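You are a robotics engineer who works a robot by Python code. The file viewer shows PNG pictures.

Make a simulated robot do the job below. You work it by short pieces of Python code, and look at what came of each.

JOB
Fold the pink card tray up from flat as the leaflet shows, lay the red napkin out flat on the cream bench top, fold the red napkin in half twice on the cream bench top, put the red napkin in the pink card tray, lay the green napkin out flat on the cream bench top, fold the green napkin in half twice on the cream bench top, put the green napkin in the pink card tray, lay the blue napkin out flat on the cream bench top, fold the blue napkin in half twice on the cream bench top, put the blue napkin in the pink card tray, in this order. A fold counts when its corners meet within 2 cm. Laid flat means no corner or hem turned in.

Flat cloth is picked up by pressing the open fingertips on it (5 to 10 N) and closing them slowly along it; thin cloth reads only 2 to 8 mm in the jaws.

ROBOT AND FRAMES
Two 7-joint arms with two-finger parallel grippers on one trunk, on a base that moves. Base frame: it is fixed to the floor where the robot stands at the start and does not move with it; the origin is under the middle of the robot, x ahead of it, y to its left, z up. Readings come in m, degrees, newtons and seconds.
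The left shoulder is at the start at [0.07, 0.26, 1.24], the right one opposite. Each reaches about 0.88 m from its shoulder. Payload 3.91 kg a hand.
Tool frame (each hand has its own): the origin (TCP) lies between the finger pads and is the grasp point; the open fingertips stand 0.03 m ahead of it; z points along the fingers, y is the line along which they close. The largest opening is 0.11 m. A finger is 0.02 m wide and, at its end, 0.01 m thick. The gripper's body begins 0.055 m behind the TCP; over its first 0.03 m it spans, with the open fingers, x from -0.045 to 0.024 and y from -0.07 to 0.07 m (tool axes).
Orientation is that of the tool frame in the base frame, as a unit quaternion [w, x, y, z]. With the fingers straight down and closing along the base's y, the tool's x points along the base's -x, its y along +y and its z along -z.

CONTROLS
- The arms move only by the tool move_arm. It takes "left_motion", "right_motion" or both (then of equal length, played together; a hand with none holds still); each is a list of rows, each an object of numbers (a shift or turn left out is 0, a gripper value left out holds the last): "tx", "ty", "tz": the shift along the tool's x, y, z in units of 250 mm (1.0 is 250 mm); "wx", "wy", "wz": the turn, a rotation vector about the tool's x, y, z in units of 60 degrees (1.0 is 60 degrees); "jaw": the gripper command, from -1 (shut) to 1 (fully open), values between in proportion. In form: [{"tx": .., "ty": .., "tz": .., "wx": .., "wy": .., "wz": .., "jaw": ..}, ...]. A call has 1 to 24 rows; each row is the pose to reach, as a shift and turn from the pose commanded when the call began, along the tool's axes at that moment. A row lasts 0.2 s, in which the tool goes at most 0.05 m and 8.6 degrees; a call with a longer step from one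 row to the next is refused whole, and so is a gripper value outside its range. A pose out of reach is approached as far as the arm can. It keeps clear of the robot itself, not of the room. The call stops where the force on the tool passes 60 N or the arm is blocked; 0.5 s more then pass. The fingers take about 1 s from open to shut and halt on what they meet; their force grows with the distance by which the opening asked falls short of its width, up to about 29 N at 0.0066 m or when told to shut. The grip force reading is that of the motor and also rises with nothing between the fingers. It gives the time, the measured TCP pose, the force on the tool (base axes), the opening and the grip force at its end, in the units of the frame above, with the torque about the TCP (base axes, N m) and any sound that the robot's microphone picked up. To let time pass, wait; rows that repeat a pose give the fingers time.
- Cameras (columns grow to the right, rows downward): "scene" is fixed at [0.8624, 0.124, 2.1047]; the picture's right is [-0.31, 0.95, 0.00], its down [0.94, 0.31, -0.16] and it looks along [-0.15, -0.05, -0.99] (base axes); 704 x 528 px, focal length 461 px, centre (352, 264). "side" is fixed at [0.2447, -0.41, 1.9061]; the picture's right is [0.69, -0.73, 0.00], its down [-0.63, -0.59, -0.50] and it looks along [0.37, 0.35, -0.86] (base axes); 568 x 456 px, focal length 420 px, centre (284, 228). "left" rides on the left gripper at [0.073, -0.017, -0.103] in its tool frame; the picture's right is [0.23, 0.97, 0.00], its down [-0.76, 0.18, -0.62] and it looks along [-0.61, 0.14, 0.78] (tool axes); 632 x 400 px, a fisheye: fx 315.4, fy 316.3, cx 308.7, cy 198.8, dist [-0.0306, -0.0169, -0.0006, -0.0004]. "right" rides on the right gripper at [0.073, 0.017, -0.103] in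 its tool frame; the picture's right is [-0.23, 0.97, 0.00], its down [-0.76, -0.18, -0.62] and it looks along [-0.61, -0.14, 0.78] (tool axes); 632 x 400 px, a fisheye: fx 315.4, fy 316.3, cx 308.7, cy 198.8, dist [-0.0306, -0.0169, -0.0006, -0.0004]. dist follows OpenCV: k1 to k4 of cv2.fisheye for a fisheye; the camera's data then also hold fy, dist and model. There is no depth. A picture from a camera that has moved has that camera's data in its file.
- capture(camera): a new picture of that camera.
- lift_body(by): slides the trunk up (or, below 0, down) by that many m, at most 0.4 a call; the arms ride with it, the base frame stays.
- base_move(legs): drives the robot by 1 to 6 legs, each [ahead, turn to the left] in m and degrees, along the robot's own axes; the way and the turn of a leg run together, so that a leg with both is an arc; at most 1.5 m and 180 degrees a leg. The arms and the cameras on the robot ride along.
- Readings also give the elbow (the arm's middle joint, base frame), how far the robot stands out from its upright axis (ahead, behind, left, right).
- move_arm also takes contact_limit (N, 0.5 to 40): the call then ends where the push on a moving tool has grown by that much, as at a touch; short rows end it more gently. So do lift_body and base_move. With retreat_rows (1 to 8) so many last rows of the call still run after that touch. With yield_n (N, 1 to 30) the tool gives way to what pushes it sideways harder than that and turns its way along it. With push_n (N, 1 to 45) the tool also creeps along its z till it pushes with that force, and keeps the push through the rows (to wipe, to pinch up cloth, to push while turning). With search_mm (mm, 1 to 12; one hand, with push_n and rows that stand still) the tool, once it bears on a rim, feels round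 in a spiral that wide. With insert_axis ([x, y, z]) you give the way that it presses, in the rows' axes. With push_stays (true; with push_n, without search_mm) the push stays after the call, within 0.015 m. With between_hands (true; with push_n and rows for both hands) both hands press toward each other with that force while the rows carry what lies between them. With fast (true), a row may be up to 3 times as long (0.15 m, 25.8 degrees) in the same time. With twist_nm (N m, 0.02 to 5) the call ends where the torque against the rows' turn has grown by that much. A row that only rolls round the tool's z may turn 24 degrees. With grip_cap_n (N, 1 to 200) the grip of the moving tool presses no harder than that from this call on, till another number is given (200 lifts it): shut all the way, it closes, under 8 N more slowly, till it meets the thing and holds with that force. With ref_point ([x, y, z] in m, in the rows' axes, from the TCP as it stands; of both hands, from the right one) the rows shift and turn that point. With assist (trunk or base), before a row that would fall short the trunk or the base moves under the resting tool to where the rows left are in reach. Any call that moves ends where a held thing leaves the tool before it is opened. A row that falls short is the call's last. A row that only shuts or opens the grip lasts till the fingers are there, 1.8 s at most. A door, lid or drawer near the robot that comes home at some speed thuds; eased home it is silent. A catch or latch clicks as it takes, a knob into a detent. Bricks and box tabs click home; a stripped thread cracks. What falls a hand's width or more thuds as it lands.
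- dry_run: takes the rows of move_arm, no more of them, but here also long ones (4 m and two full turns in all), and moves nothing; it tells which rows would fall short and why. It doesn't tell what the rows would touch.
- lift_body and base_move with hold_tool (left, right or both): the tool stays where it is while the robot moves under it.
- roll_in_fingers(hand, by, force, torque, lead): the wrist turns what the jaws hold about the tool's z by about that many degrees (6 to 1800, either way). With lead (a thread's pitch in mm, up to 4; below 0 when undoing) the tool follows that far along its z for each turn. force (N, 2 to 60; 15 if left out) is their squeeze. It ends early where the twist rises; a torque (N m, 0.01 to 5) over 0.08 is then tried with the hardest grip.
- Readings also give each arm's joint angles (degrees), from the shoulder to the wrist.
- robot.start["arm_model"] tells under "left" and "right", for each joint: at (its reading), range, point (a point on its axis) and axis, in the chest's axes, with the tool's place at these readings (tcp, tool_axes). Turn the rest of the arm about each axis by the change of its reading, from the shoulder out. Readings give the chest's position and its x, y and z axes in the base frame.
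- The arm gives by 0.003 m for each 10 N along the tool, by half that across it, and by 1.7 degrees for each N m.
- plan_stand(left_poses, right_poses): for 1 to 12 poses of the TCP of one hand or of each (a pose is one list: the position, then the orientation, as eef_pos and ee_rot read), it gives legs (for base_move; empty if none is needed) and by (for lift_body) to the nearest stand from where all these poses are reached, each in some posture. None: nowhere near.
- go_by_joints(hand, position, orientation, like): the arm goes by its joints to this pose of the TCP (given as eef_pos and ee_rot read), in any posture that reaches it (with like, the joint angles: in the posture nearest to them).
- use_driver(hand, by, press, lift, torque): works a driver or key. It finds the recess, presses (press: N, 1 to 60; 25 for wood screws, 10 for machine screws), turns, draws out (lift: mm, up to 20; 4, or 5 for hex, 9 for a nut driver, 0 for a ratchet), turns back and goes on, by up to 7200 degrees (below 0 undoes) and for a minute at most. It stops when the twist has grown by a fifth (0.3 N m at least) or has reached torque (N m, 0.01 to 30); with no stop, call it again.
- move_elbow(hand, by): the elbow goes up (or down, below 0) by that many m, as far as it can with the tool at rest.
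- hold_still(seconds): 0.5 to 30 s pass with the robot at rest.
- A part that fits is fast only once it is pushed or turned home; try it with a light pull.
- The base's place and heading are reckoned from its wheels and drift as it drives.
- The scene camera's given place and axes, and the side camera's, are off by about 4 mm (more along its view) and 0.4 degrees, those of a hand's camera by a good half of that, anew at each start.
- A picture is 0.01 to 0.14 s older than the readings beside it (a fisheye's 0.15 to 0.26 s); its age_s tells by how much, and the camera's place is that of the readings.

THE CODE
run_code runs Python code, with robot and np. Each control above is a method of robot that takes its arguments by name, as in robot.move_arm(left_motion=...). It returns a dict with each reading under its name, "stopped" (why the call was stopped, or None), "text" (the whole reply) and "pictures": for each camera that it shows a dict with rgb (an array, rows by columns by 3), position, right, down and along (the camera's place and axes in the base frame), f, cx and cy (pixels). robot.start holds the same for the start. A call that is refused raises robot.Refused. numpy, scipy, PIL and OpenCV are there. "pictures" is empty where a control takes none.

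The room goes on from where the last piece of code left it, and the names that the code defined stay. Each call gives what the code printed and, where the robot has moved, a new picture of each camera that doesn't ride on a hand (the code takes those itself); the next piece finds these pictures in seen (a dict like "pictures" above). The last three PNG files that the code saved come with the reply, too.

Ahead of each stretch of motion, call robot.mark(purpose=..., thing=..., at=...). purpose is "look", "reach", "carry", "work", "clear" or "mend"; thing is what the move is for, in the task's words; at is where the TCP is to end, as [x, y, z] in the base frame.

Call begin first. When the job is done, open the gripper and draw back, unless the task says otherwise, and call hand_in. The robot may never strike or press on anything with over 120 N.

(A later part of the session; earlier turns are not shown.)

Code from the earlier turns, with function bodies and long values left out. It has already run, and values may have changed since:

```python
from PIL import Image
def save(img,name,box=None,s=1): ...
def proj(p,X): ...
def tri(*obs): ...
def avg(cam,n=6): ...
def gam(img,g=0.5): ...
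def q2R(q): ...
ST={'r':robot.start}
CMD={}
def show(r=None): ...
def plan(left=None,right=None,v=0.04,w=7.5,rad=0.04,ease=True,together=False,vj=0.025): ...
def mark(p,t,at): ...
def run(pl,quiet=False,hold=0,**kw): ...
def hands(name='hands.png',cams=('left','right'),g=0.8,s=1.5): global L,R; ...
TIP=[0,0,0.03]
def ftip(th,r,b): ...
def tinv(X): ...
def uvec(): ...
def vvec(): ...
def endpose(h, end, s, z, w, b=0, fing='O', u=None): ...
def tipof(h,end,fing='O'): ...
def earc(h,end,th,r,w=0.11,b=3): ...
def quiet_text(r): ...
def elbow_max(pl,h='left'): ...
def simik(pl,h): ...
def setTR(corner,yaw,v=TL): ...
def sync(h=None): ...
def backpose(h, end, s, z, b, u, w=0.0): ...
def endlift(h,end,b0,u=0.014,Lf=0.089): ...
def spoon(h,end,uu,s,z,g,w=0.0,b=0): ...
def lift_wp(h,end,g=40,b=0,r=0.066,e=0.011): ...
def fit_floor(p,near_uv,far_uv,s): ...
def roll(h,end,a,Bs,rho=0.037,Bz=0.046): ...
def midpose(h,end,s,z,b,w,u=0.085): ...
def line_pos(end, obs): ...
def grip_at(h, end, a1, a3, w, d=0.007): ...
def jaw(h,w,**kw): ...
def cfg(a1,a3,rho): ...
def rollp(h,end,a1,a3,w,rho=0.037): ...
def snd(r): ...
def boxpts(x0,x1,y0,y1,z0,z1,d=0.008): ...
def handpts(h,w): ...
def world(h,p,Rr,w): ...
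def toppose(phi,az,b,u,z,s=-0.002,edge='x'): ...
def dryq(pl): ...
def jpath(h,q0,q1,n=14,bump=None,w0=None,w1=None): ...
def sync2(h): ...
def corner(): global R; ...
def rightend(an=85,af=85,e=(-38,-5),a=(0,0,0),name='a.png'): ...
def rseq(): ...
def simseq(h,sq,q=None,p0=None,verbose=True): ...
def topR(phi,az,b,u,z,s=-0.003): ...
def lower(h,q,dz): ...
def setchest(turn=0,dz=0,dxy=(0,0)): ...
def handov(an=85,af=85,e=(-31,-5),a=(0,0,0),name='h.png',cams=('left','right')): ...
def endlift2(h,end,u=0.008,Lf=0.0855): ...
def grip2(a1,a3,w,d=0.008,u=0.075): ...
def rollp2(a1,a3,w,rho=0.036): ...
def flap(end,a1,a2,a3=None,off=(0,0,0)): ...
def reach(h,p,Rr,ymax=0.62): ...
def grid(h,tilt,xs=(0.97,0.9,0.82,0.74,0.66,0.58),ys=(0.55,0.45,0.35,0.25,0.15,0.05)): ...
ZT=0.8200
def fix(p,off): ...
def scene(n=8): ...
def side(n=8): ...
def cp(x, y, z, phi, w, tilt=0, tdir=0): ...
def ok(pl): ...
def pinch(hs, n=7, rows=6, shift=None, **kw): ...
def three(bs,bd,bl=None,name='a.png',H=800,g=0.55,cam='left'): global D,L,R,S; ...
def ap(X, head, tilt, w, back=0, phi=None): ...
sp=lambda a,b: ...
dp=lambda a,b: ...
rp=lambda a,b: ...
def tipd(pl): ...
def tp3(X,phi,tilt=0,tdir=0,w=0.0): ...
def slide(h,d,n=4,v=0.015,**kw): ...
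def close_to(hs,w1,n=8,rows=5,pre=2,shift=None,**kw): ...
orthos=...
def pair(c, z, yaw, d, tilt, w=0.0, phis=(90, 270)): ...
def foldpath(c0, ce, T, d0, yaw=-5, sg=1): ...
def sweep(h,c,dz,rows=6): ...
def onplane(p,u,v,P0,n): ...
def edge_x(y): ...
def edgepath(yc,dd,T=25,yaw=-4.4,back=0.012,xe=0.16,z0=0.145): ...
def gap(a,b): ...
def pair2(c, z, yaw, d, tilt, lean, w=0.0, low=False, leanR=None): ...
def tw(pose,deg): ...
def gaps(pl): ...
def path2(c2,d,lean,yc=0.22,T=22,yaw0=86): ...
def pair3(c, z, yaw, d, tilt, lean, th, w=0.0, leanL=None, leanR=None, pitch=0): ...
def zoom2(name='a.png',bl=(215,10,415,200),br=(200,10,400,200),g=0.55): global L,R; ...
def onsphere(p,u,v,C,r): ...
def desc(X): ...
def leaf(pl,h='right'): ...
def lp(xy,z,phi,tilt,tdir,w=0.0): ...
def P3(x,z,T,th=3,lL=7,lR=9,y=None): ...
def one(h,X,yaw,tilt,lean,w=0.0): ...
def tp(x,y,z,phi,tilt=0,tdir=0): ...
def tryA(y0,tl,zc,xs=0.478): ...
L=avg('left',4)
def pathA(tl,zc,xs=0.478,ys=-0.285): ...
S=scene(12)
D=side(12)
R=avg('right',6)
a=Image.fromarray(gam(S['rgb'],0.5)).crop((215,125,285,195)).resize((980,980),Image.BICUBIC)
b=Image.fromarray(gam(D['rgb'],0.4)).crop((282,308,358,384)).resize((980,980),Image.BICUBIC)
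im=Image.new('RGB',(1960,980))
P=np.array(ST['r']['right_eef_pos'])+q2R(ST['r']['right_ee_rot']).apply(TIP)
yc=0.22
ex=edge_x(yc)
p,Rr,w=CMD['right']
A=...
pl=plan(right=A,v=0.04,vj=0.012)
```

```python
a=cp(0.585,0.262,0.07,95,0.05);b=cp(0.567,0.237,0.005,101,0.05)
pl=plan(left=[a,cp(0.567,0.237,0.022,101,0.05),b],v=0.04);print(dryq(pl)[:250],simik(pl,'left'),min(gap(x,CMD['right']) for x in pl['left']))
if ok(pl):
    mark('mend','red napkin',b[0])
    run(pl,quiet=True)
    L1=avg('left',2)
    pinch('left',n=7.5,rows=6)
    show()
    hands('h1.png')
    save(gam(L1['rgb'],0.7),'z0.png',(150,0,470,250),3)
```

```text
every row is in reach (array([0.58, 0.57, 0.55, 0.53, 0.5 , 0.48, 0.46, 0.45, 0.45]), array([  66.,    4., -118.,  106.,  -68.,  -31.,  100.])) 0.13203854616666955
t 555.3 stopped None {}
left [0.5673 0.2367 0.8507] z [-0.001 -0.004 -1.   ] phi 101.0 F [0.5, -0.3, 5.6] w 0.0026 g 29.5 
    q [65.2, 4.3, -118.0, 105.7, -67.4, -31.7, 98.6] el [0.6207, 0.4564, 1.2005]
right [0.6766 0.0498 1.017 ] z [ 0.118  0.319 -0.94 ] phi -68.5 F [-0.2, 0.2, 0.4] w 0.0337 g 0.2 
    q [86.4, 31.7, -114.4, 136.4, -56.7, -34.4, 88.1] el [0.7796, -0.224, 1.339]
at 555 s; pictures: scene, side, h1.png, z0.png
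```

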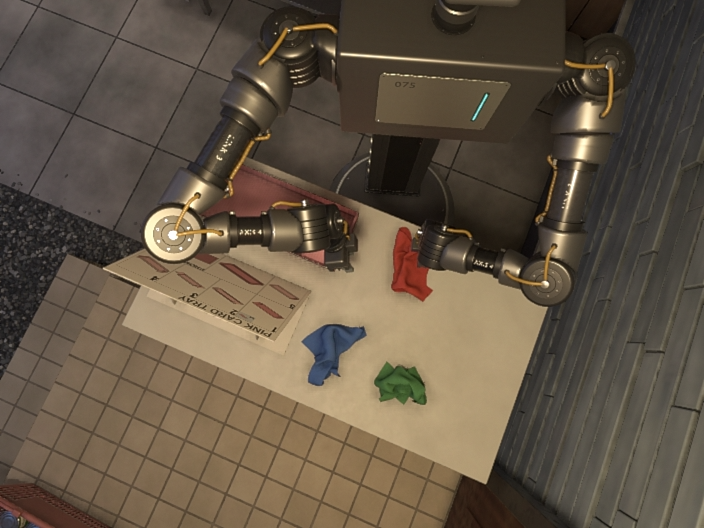

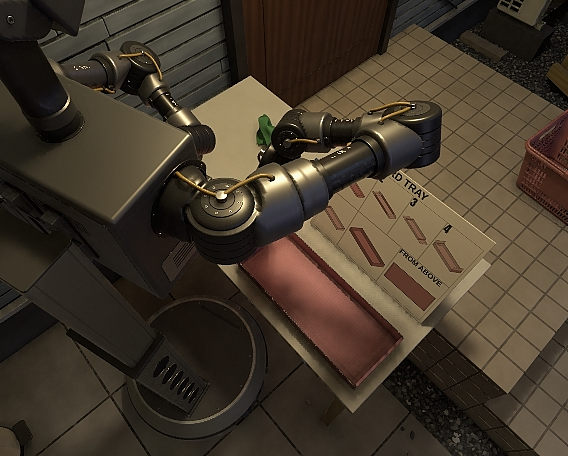

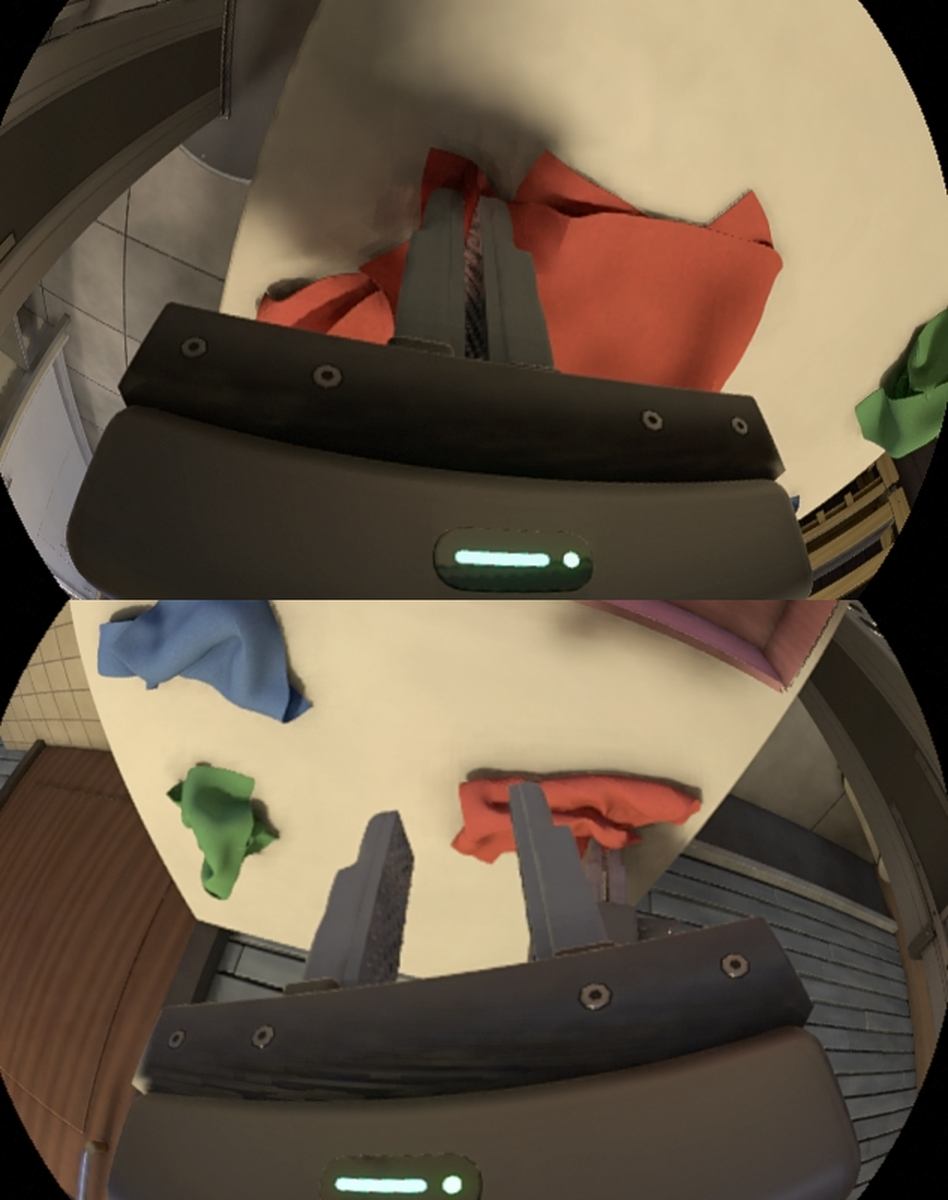

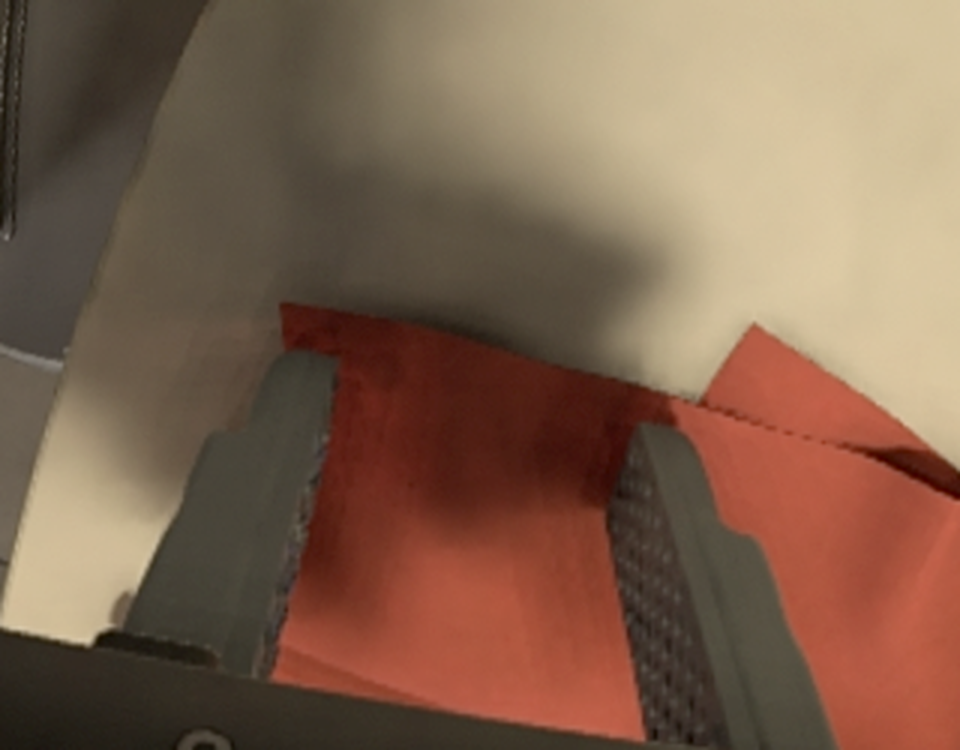

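```python
for ln in (0,15,25):
    A=[tp3(np.array([0.60,0.245,ZT+0.12]),100,0,0,0),tp3(np.array([0.67,0.27,ZT+0.27]),95,ln*0.6,-60,0),tp3(np.array([0.70,0.28,ZT+0.38]),90,ln,-60,0)]
    pl=plan(left=A,v=0.04);print(ln,dryq(pl)[:200],simik(pl,'left'),min(gap(x,CMD['right']) for x in pl['left']))
for X in ([0.68,0.2,0.19],):
  for hd in (62,70):
    B=[ap(np.array(X)+[0,0,ZT],hd,70,0.034,0.09,phi=hd+180),ap(np.array(X)+[0,0,ZT],hd,70,0.034,0.0,phi=hd+180)]
    pl=plan(right=B);print(hd,dryq(pl)[:200],leaf(pl),B[0][0])
```

```text
0 every row is in reach (array([0.46, 0.46, 0.46, 0.47, 0.48, 0.49, 0.49, 0.5 , 0.5 , 0.51, 0.51, 0.51]), array([111.,  12., -93., 111., -84.,  20.,  86.])) 0.125844405596833
15 every row is in reach (array([0.46, 0.46, 0.46, 0.47, 0.49, 0.51, 0.52, 0.54, 0.55, 0.56, 0.57, 0.57]), array([107.,  23., -88., 122., -76.,  11.,  89.])) 0.1293986006792829
25 every row is in reach (array([0.46, 0.46, 0.46, 0.47, 0.5 , 0.52, 0.54, 0.57, 0.58, 0.6 , 0.61, 0.62]), array([103.,  31., -86., 127., -69.,   5.,  87.])) 0.12941191126497925
62 every row is in reach 0.194 [0.6271 0.1004 1.051 ]
70 every row is in reach 0.193 [0.6414 0.094  1.051 ]
at 555 s; pictures: scene, side
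```

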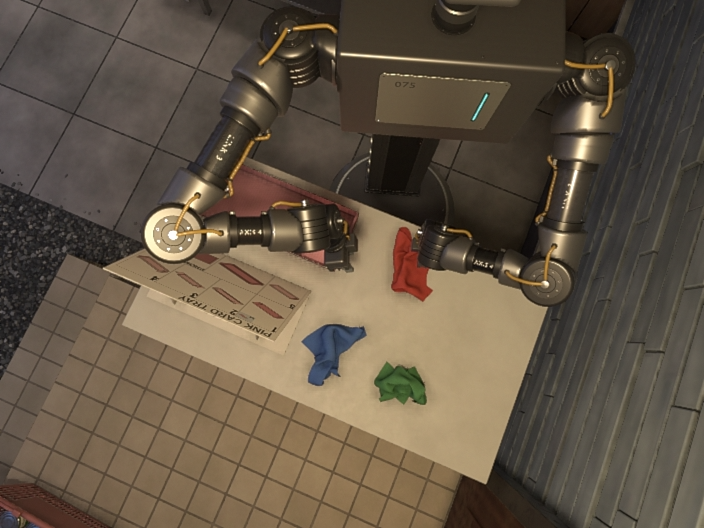

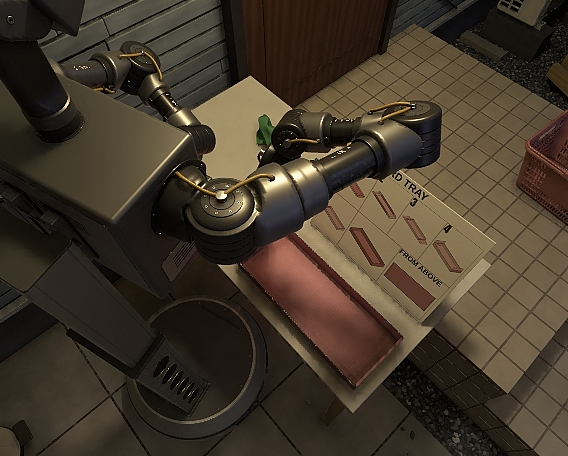

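```python
A=[tp3(np.array([0.60,0.245,ZT+0.12]),100,0,0,0),tp3(np.array([0.67,0.27,ZT+0.27]),95,6,-60,0),tp3(np.array([0.70,0.28,ZT+0.38]),90,10,-60,0)]
B=[ap(np.array([0.685,0.2,ZT+0.185]),66,70,0.034,0.10,phi=246)]
pl=plan(left=A,right=B,v=0.04);print(gaps(pl),leaf(pl))
if ok(pl) and gaps(pl)>0.02:
    mark('mend','red napkin',A[-1][0])
    run(pl)
def look3(name='t1.png',X=None,r=0.13,H=800):
    global S,D,L,R
    S=scene(5);D=side(5);L=avg('left',2);R=avg('right',3);ims=[];out={}
    for nm,p in (('S',S),('D',D)):
        u_,v_=proj(p,X);k=r*p['f']/np.linalg.norm(X-np.array(p['position']));b=(int(u_-k),int(v_-k),int(u_-k)+int(2*k),int(v_-k)+int(2*k));out[nm]=b
        ims.append(Image.fromarray(gam(p['rgb'],0.5)).crop(b).resize((H,H),Image.BICUBIC))
    im=Image.new('RGB',(2*H,H));im.paste(ims[0],(0,0));im.paste(ims[1],(H,0));im.save(name)
    global BOX;BOX=(out,H)
    im=Image.fromarray(np.vstack([gam(L['rgb'],0.7),gam(R['rgb'],0.7)]));im.resize((im.width*2,im.height*2),Image.LANCZOS).save('h1.png')
def oS(x,y): b=BOX[0]['S'];k=(b[2]-b[0])/BOX[1];return (S,b[0]+x*k-0.5,b[1]+y*k-0.5)
def oD(x,y): b=BOX[0]['D'];k=(b[2]-b[0])/BOX[1];return (D,b[0]+(x-BOX[1])*k-0.5,b[1]+y*k-0.5)
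def oL(x,y): return (L,x/2-0.5,y/2-0.5)
def oR(x,y): return (R,x/2-0.5,(y-800)/2-0.5)
def tips(h): return np.array(ST['r'][h+'_eef_pos'])+q2R(ST['r'][h+'_ee_rot']).apply(TIP)
look3(X=tips('left')-[0,0,0.17])
```

```text
0.123 0.193
t 558.1 stopped None {}
left [0.6968 0.2832 1.2315] z [ 0.086 -0.148 -0.985] phi 89.5 F [0.4, -0.5, -0.2] w 0.0029 g 12.9 
    q [114.2, 19.2, -96.8, 119.1, -70.7, 15.8, 89.6] el [0.594, 0.5513, 1.5187]
right [0.6356 0.087  1.0482] z [ 0.389  0.856 -0.34 ] phi -114.4 F [-0.5, -0.2, -0.3] w 0.0337 g 0.0 
    q [24.8, 52.3, -90.0, 139.9, 26.6, -31.2, 24.6] el [0.5849, -0.3795, 1.1382]
at 560 s; pictures: scene, side, t1.png, h1.png
```

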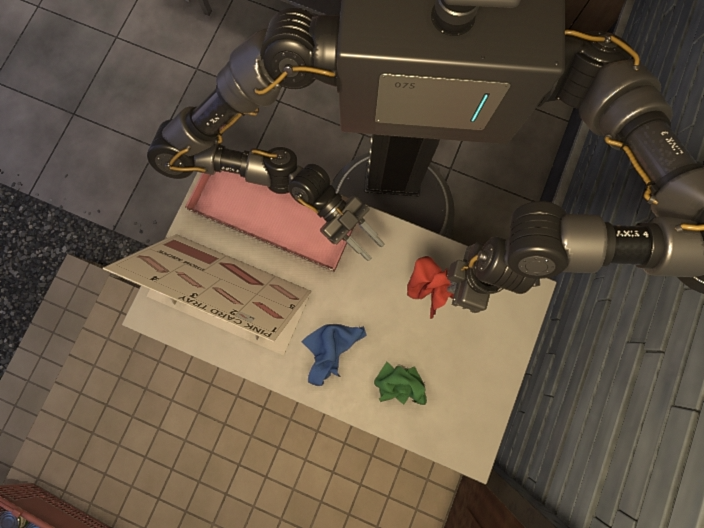

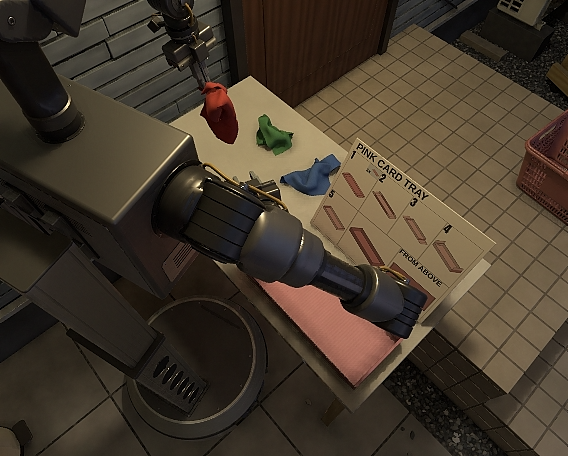

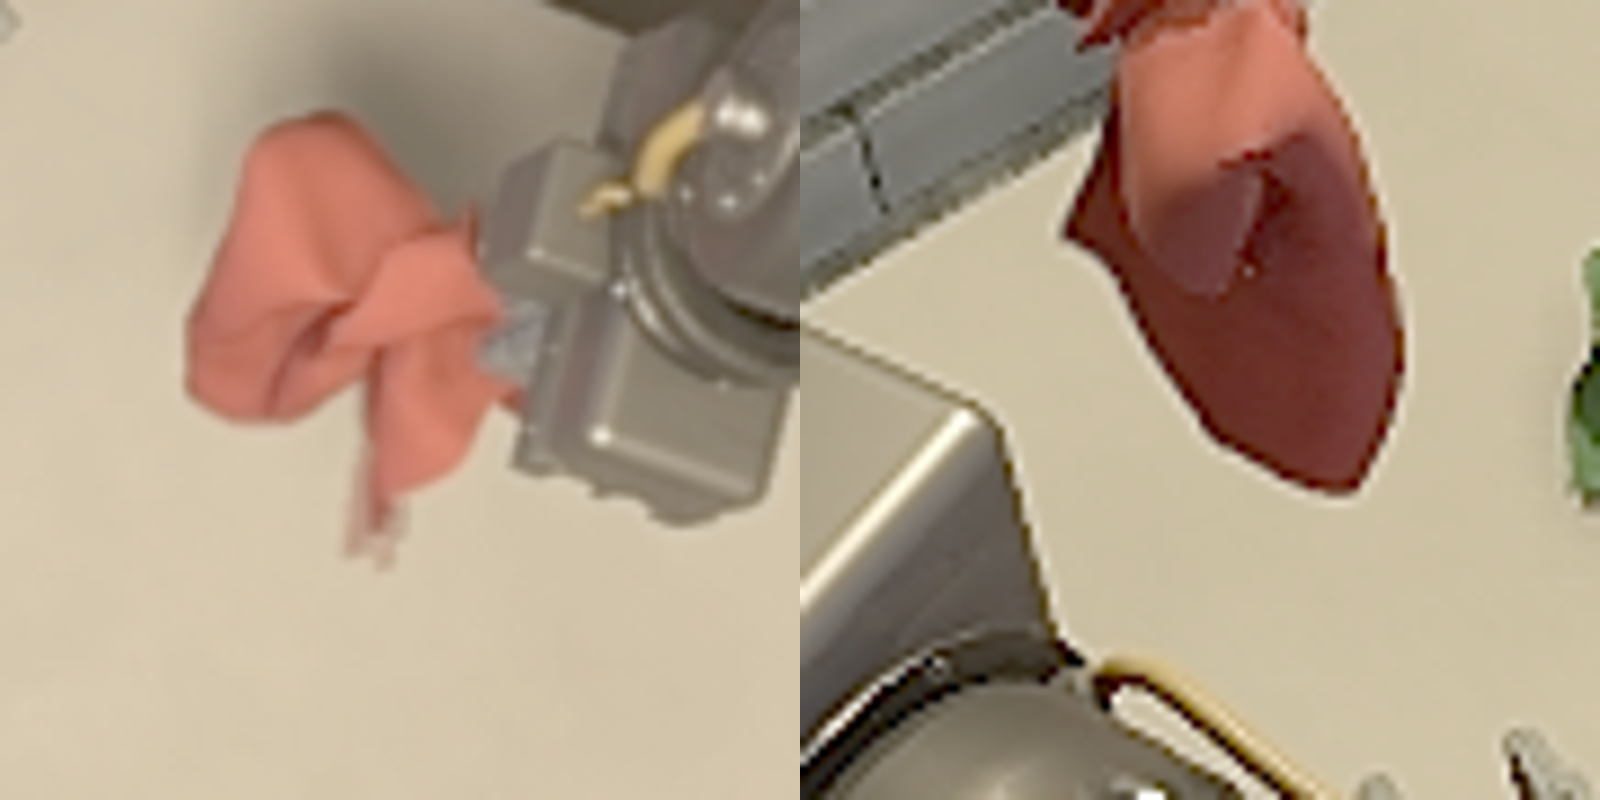

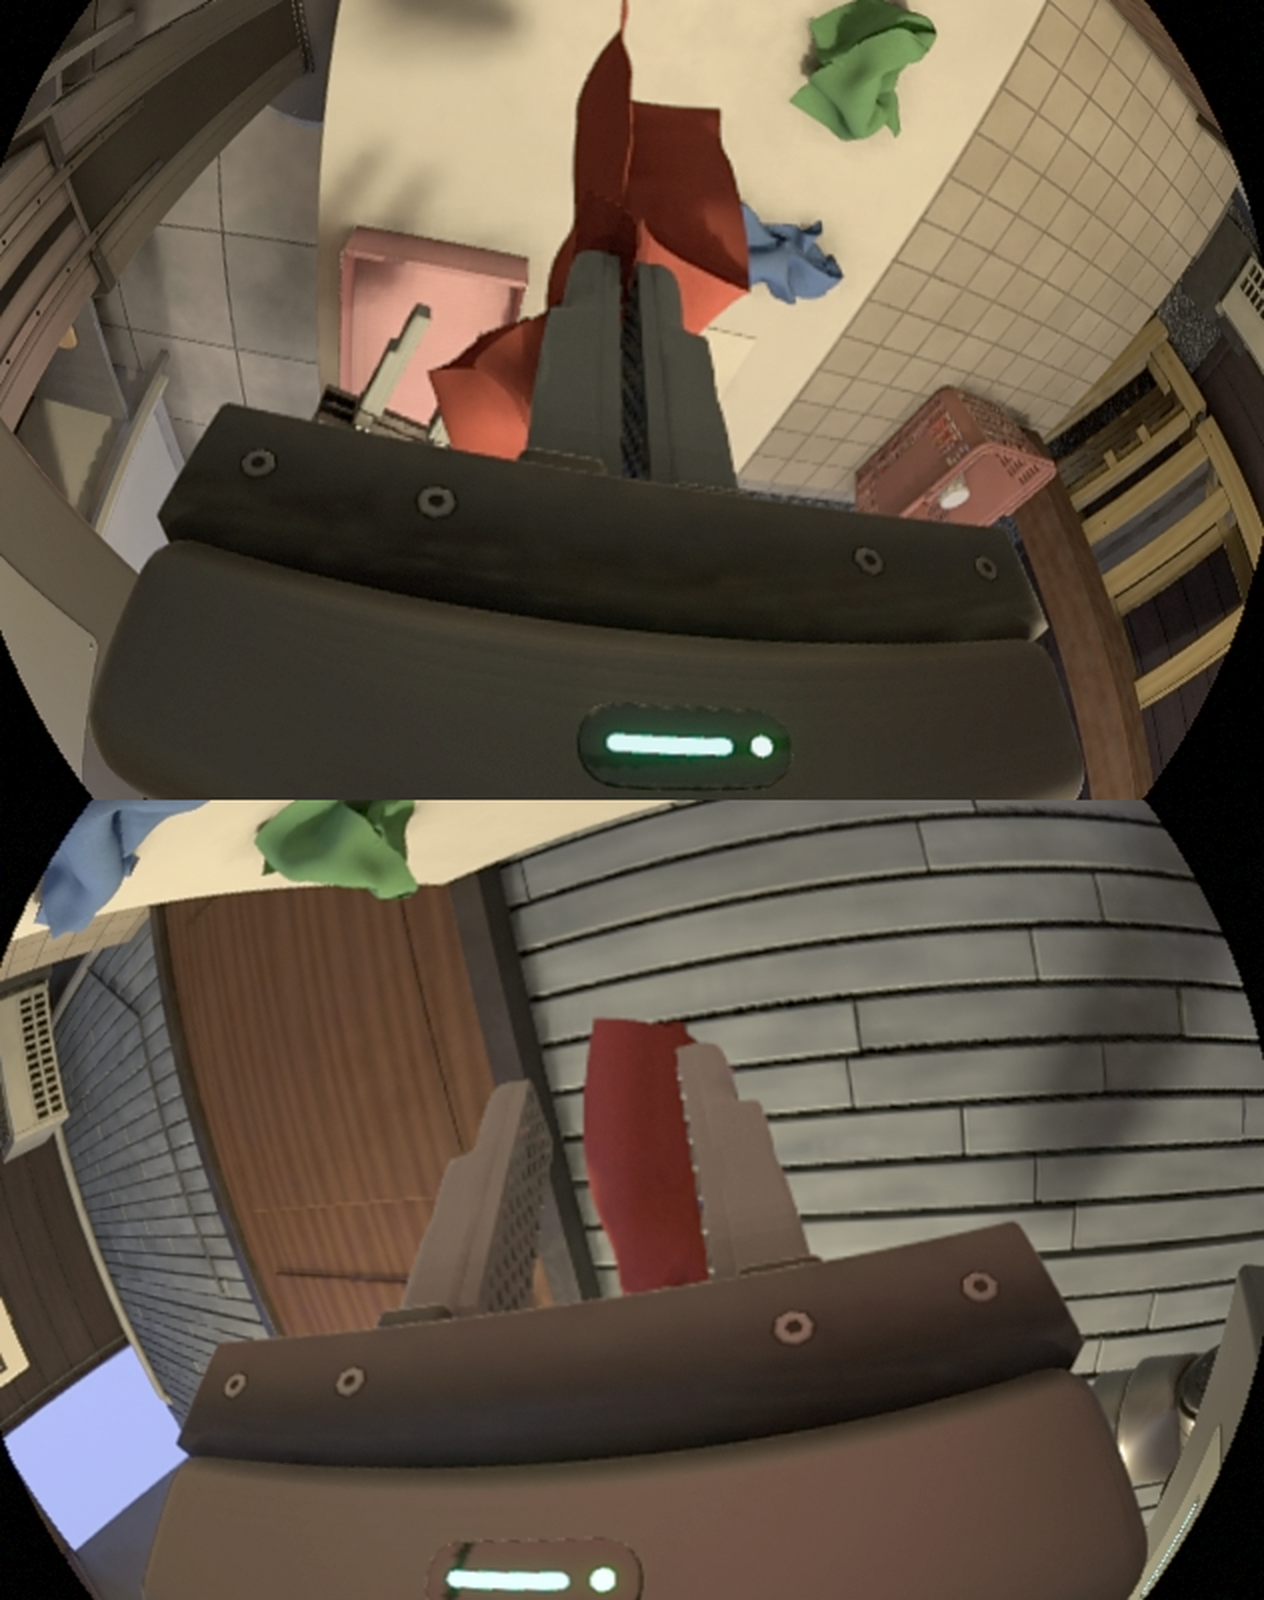

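```python
look3(X=tips('left')-[0,0,0.11],r=0.14,H=950)
P=tips('left')
for d in (0,0.1,0.2,0.3):
    print(d,[((np.array(proj(p,P-[0,0,d]))+0.5-BOX[0][k][:2])*950/(BOX[0][k][2]-BOX[0][k][0])+[o,0]).round() for k,p,o in (('S',S,0),('D',D,950))],(np.array(proj(L,P-[0,0,d]))*2).round(),(np.array(proj(R,P-[0,0,d]))*2+[0,800]).round())
```

```text
0 [array([567., 444.]), array([1369.,  173.])] [622. 294.] [ 734. 1312.]
0.1 [array([492., 480.]), array([1427.,  458.])] [607. 129.] [ 706. 1149.]
0.2 [array([430., 510.]), array([1476.,  702.])] [600.  56.] [668. 961.]
0.3 [array([378., 536.]), array([1518.,  913.])] [596.  16.] [625. 784.]
at 560 s; pictures: t1.png, h1.png
```

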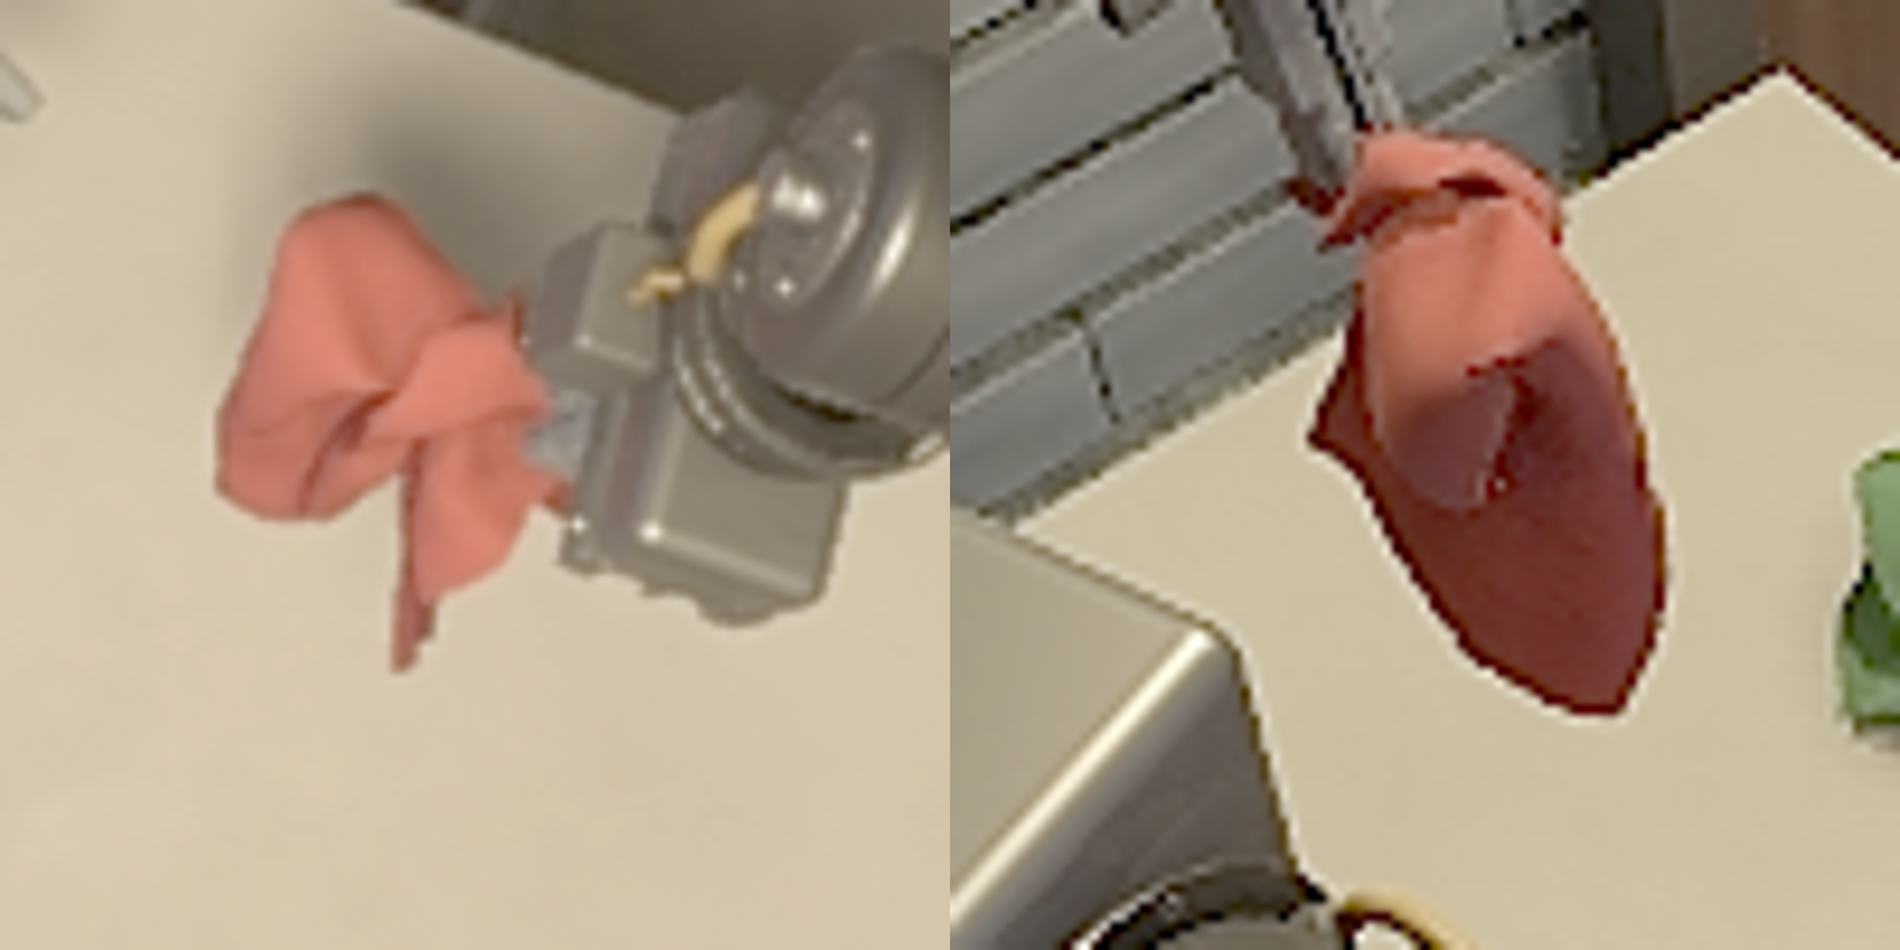

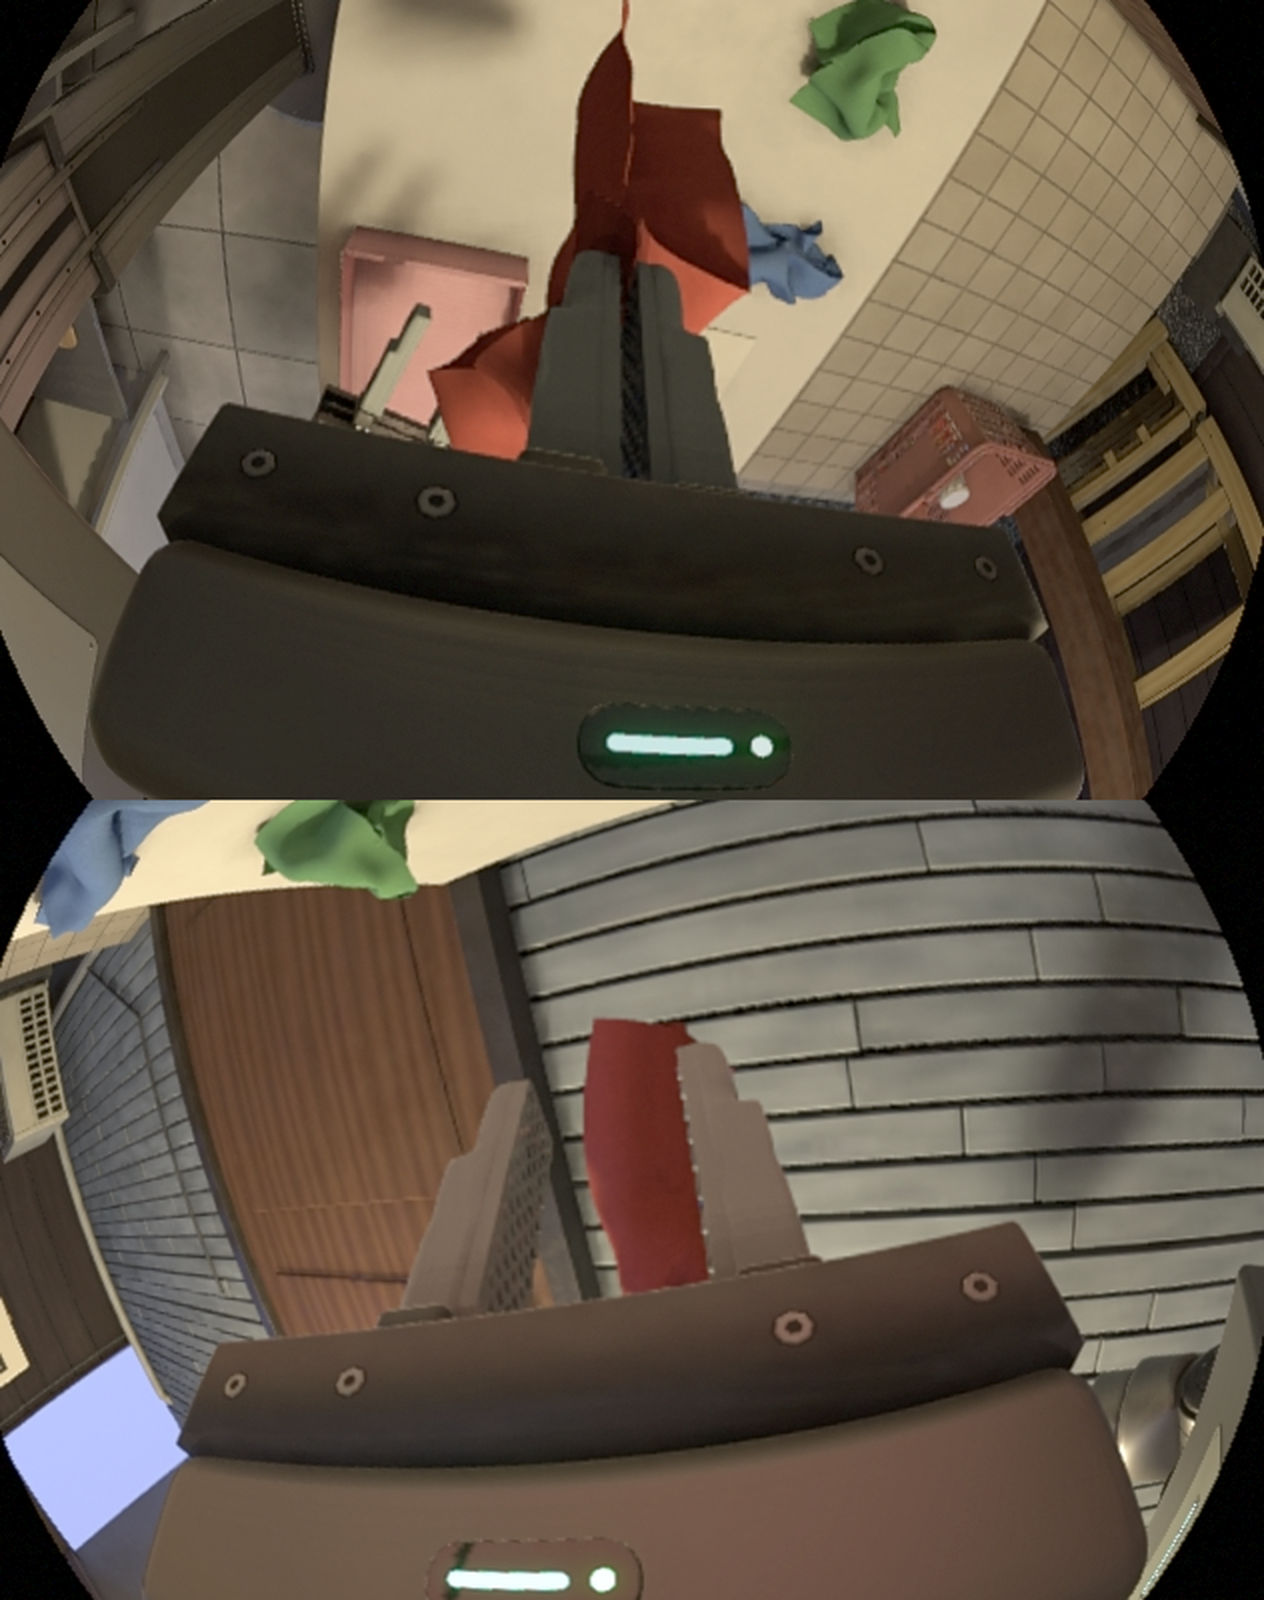

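```python
P=tips('left')
X,e=tri(oS(402,668),oD(1620,712),oL(718,110),oR(595,1020));print('alpha',X,X-P,np.linalg.norm(X-P),e)
X2,e=tri(oD(1312,438),oS(570,510));print('beta',X2,X2-P,e,np.array(proj(L,X2))*2)
X3,e=tri(oS(225,480),oD(1480,505));print('tube',X3,X3-P,e,np.array(proj(L,X3))*2)
X3,e=tri(oS(350,197),oL(432,372));print('tube2',X3,X3-P,e)
D=side(16);S=scene(16)
a=Image.fromarray(gam(D['rgb'],0.38)).crop((192,70,250,150)).resize((870,1200),Image.BICUBIC)
b=Image.fromarray(gam(S['rgb'],0.5)).crop((402,250,460,330)).resize((870,1200),Image.BICUBIC)
im=Image.new('RGB',(1740,1200));im.paste(b,(0,0));im.paste(a,(870,0));im.save('t1.png')
L=avg('left',8);save(gam(L['rgb'],0.45),'z1.png',(200,0,400,240),6)
```

```text
alpha [0.7473 0.2682 1.0108] [ 0.048  -0.0105 -0.1912] 0.1973698695538278 [0.015, 0.0295, 0.0166, 0.0135]
beta [0.693  0.3101 1.0914] [-0.0064  0.0314 -0.1106] [0.0082, 0.0082] [607.9108  42.6595]
tube [0.7058 0.2228 1.1159] [ 0.0064 -0.056  -0.086 ] [0.0254, 0.0254] [593.0985 270.603 ]
tube2 [0.6489 0.2103 1.1703] [-0.0504 -0.0684 -0.0316] [0.0007, 0.0007]
at 560 s; pictures: t1.png, z1.png
```

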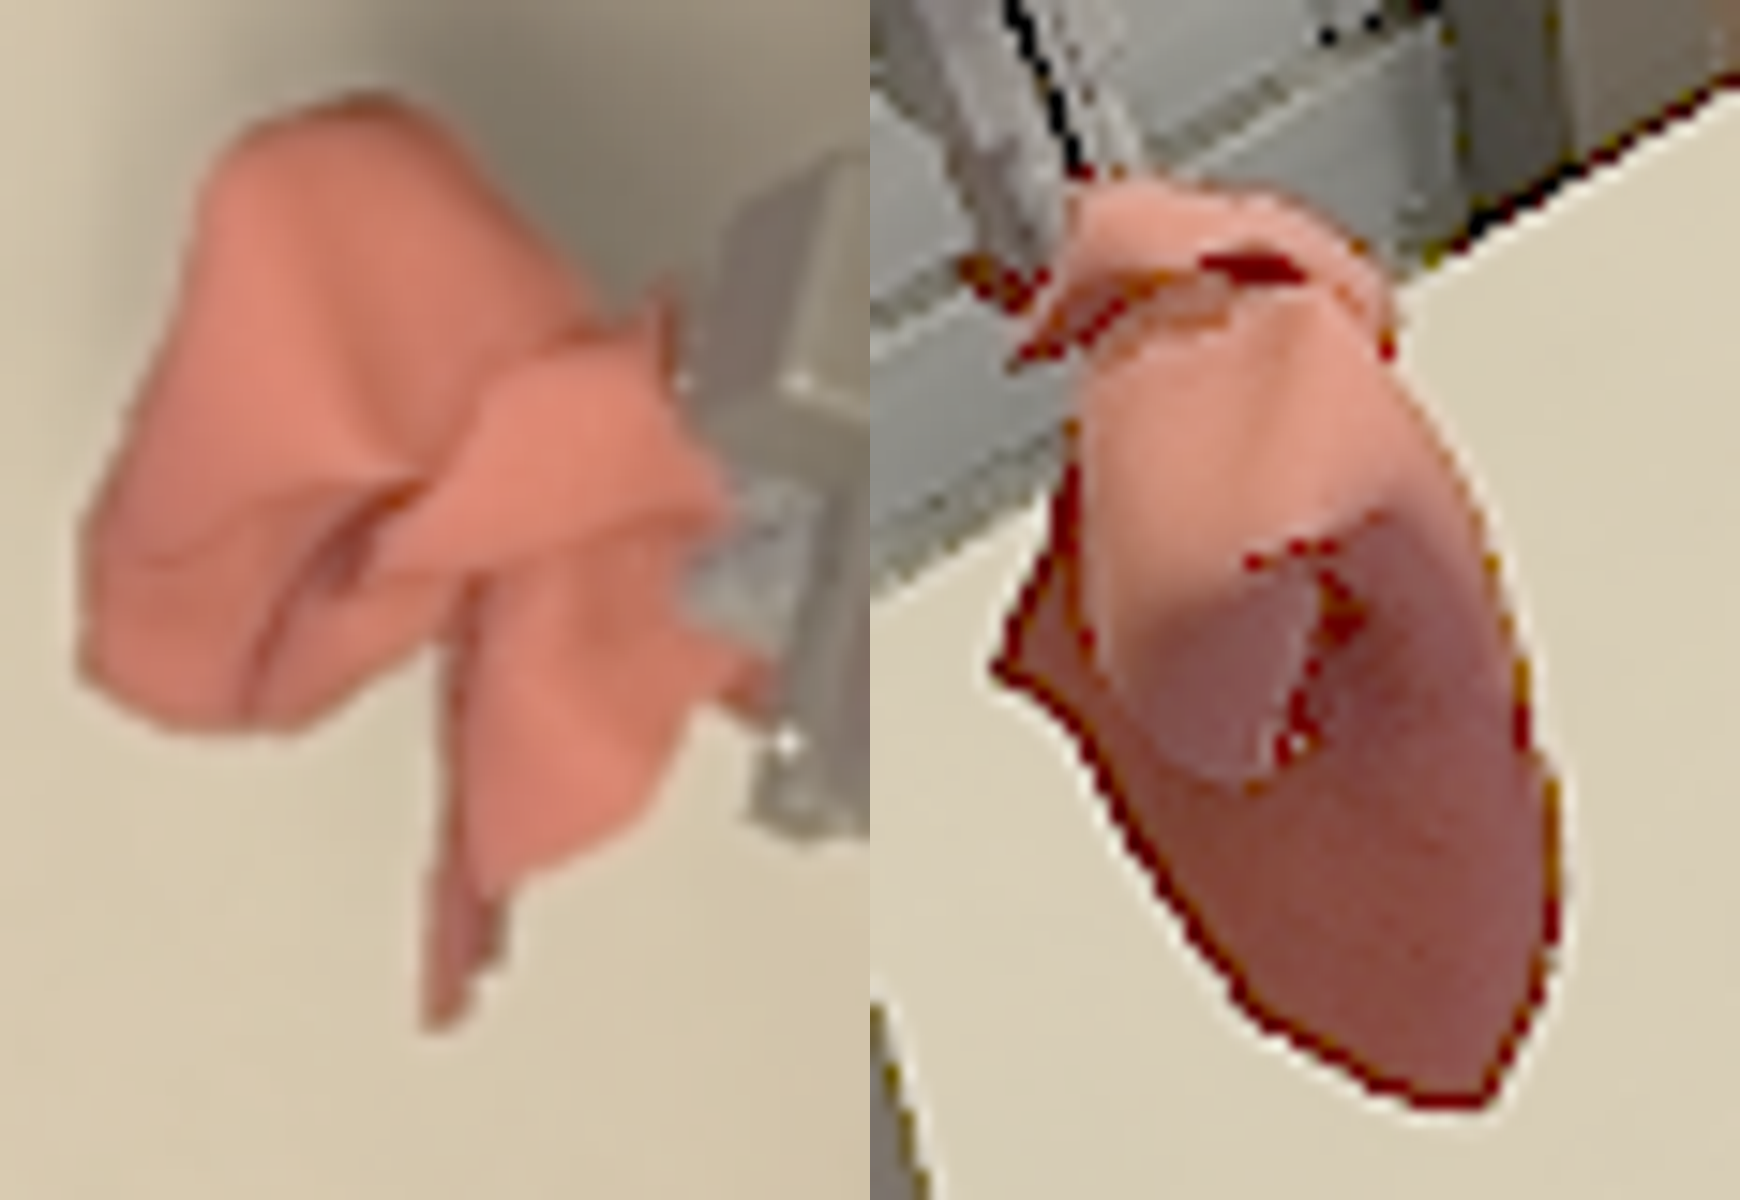

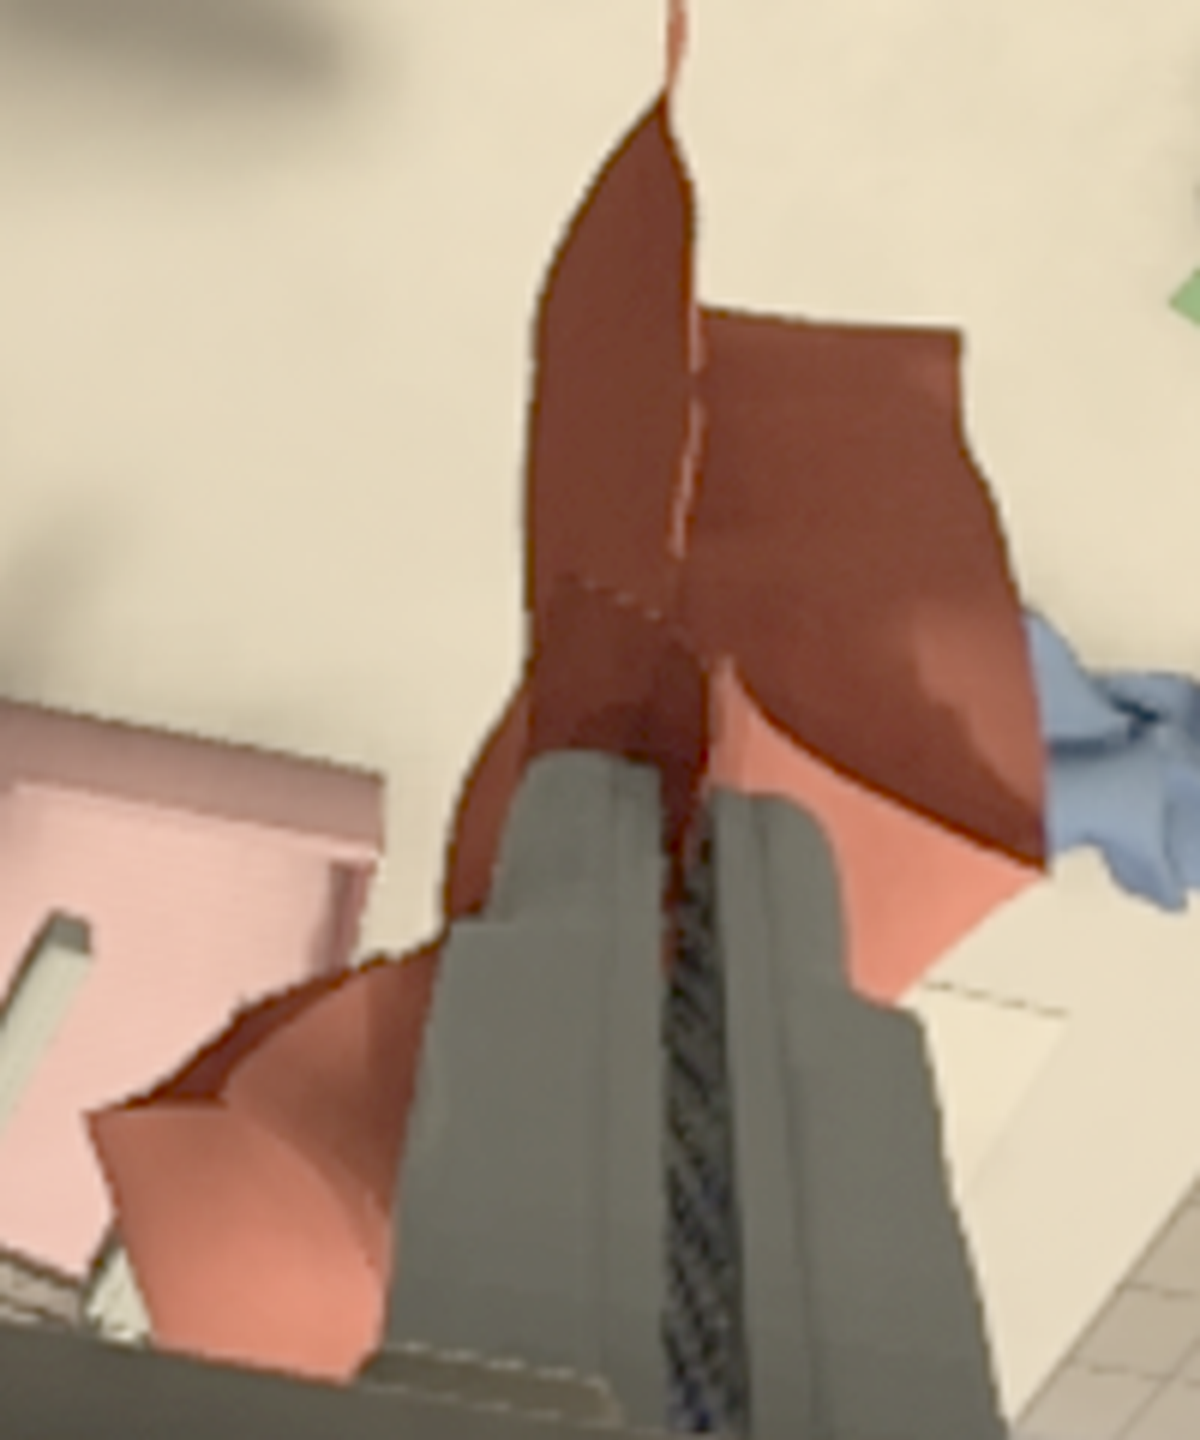

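```python
s_=lambda x,y:(S,402+x/15-0.5,250+y/15-0.5)
d_=lambda x,y:(D,192+(x-870)/15-0.5,70+y/15-0.5)
X,e=tri(s_(440,1030),d_(1480,1100),oR(595,1020));print('low',X,X-P,np.linalg.norm(X-P),e,np.array(proj(L,X))*2)
X,e=tri(s_(440,1030),oL(718,110));print('a',X,X-P,e,(np.array(proj(D,X))+.5-[192,70])*15+[870,0],np.array(proj(R,X))*2+[0,800])
X,e=tri(s_(495,960),oL(718,110));print('b',X,X-P,e,(np.array(proj(D,X))+.5-[192,70])*15+[870,0],np.array(proj(R,X))*2+[0,800])
X,e=tri(oR(595,1020),oL(718,110));print('c',X,X-P,e,(np.array(proj(D,X))+.5-[192,70])*15+[870,0],(np.array(proj(S,X))+.5-[402,250])*15)
X,e=tri(oR(595,1020),d_(1480,1100));print('d',X,X-P,e,np.array(proj(L,X))*2,(np.array(proj(S,X))+.5-[402,250])*15)
print('tips',(np.array(proj(S,P))+.5-[402,250])*15,(np.array(proj(D,P))+.5-[192,70])*15+[870,0])
R=avg('right',8);save(gam(R['rgb'],0.5),'z1.png',(240,80,420,260),7)
```

```text
low [0.7414 0.2678 1.0089] [ 0.042  -0.011  -0.1931] 0.1978939455183007 [0.0182, 0.024, 0.0147] [675.1373  95.071 ]
a [0.7541 0.2779 1.0457] [ 0.0548 -0.0009 -0.1563] [0.0001, 0.0001] [1448.7477  768.827 ] [ 594.448  1058.9423]
b [0.7458 0.2821 1.0646] [ 0.0465  0.0033 -0.1374] [0.0033, 0.0033] [1388.5012  706.6386] [ 618.2796 1088.3775]
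c [0.7541 0.2754 1.0265] [ 0.0548 -0.0033 -0.1755] [0.0064, 0.0064] [1468.9524  849.3134] [ 403.4133 1029.7001]
d [0.7173 0.2306 1.0223] [ 0.0179 -0.0481 -0.1797] [0.0022, 0.0022] [614.6158 157.3781] [191.725  716.9133]
tips [765.8878 583.8295] [1088.7718  245.1611]
at 560 s; pictures: z1.png
```

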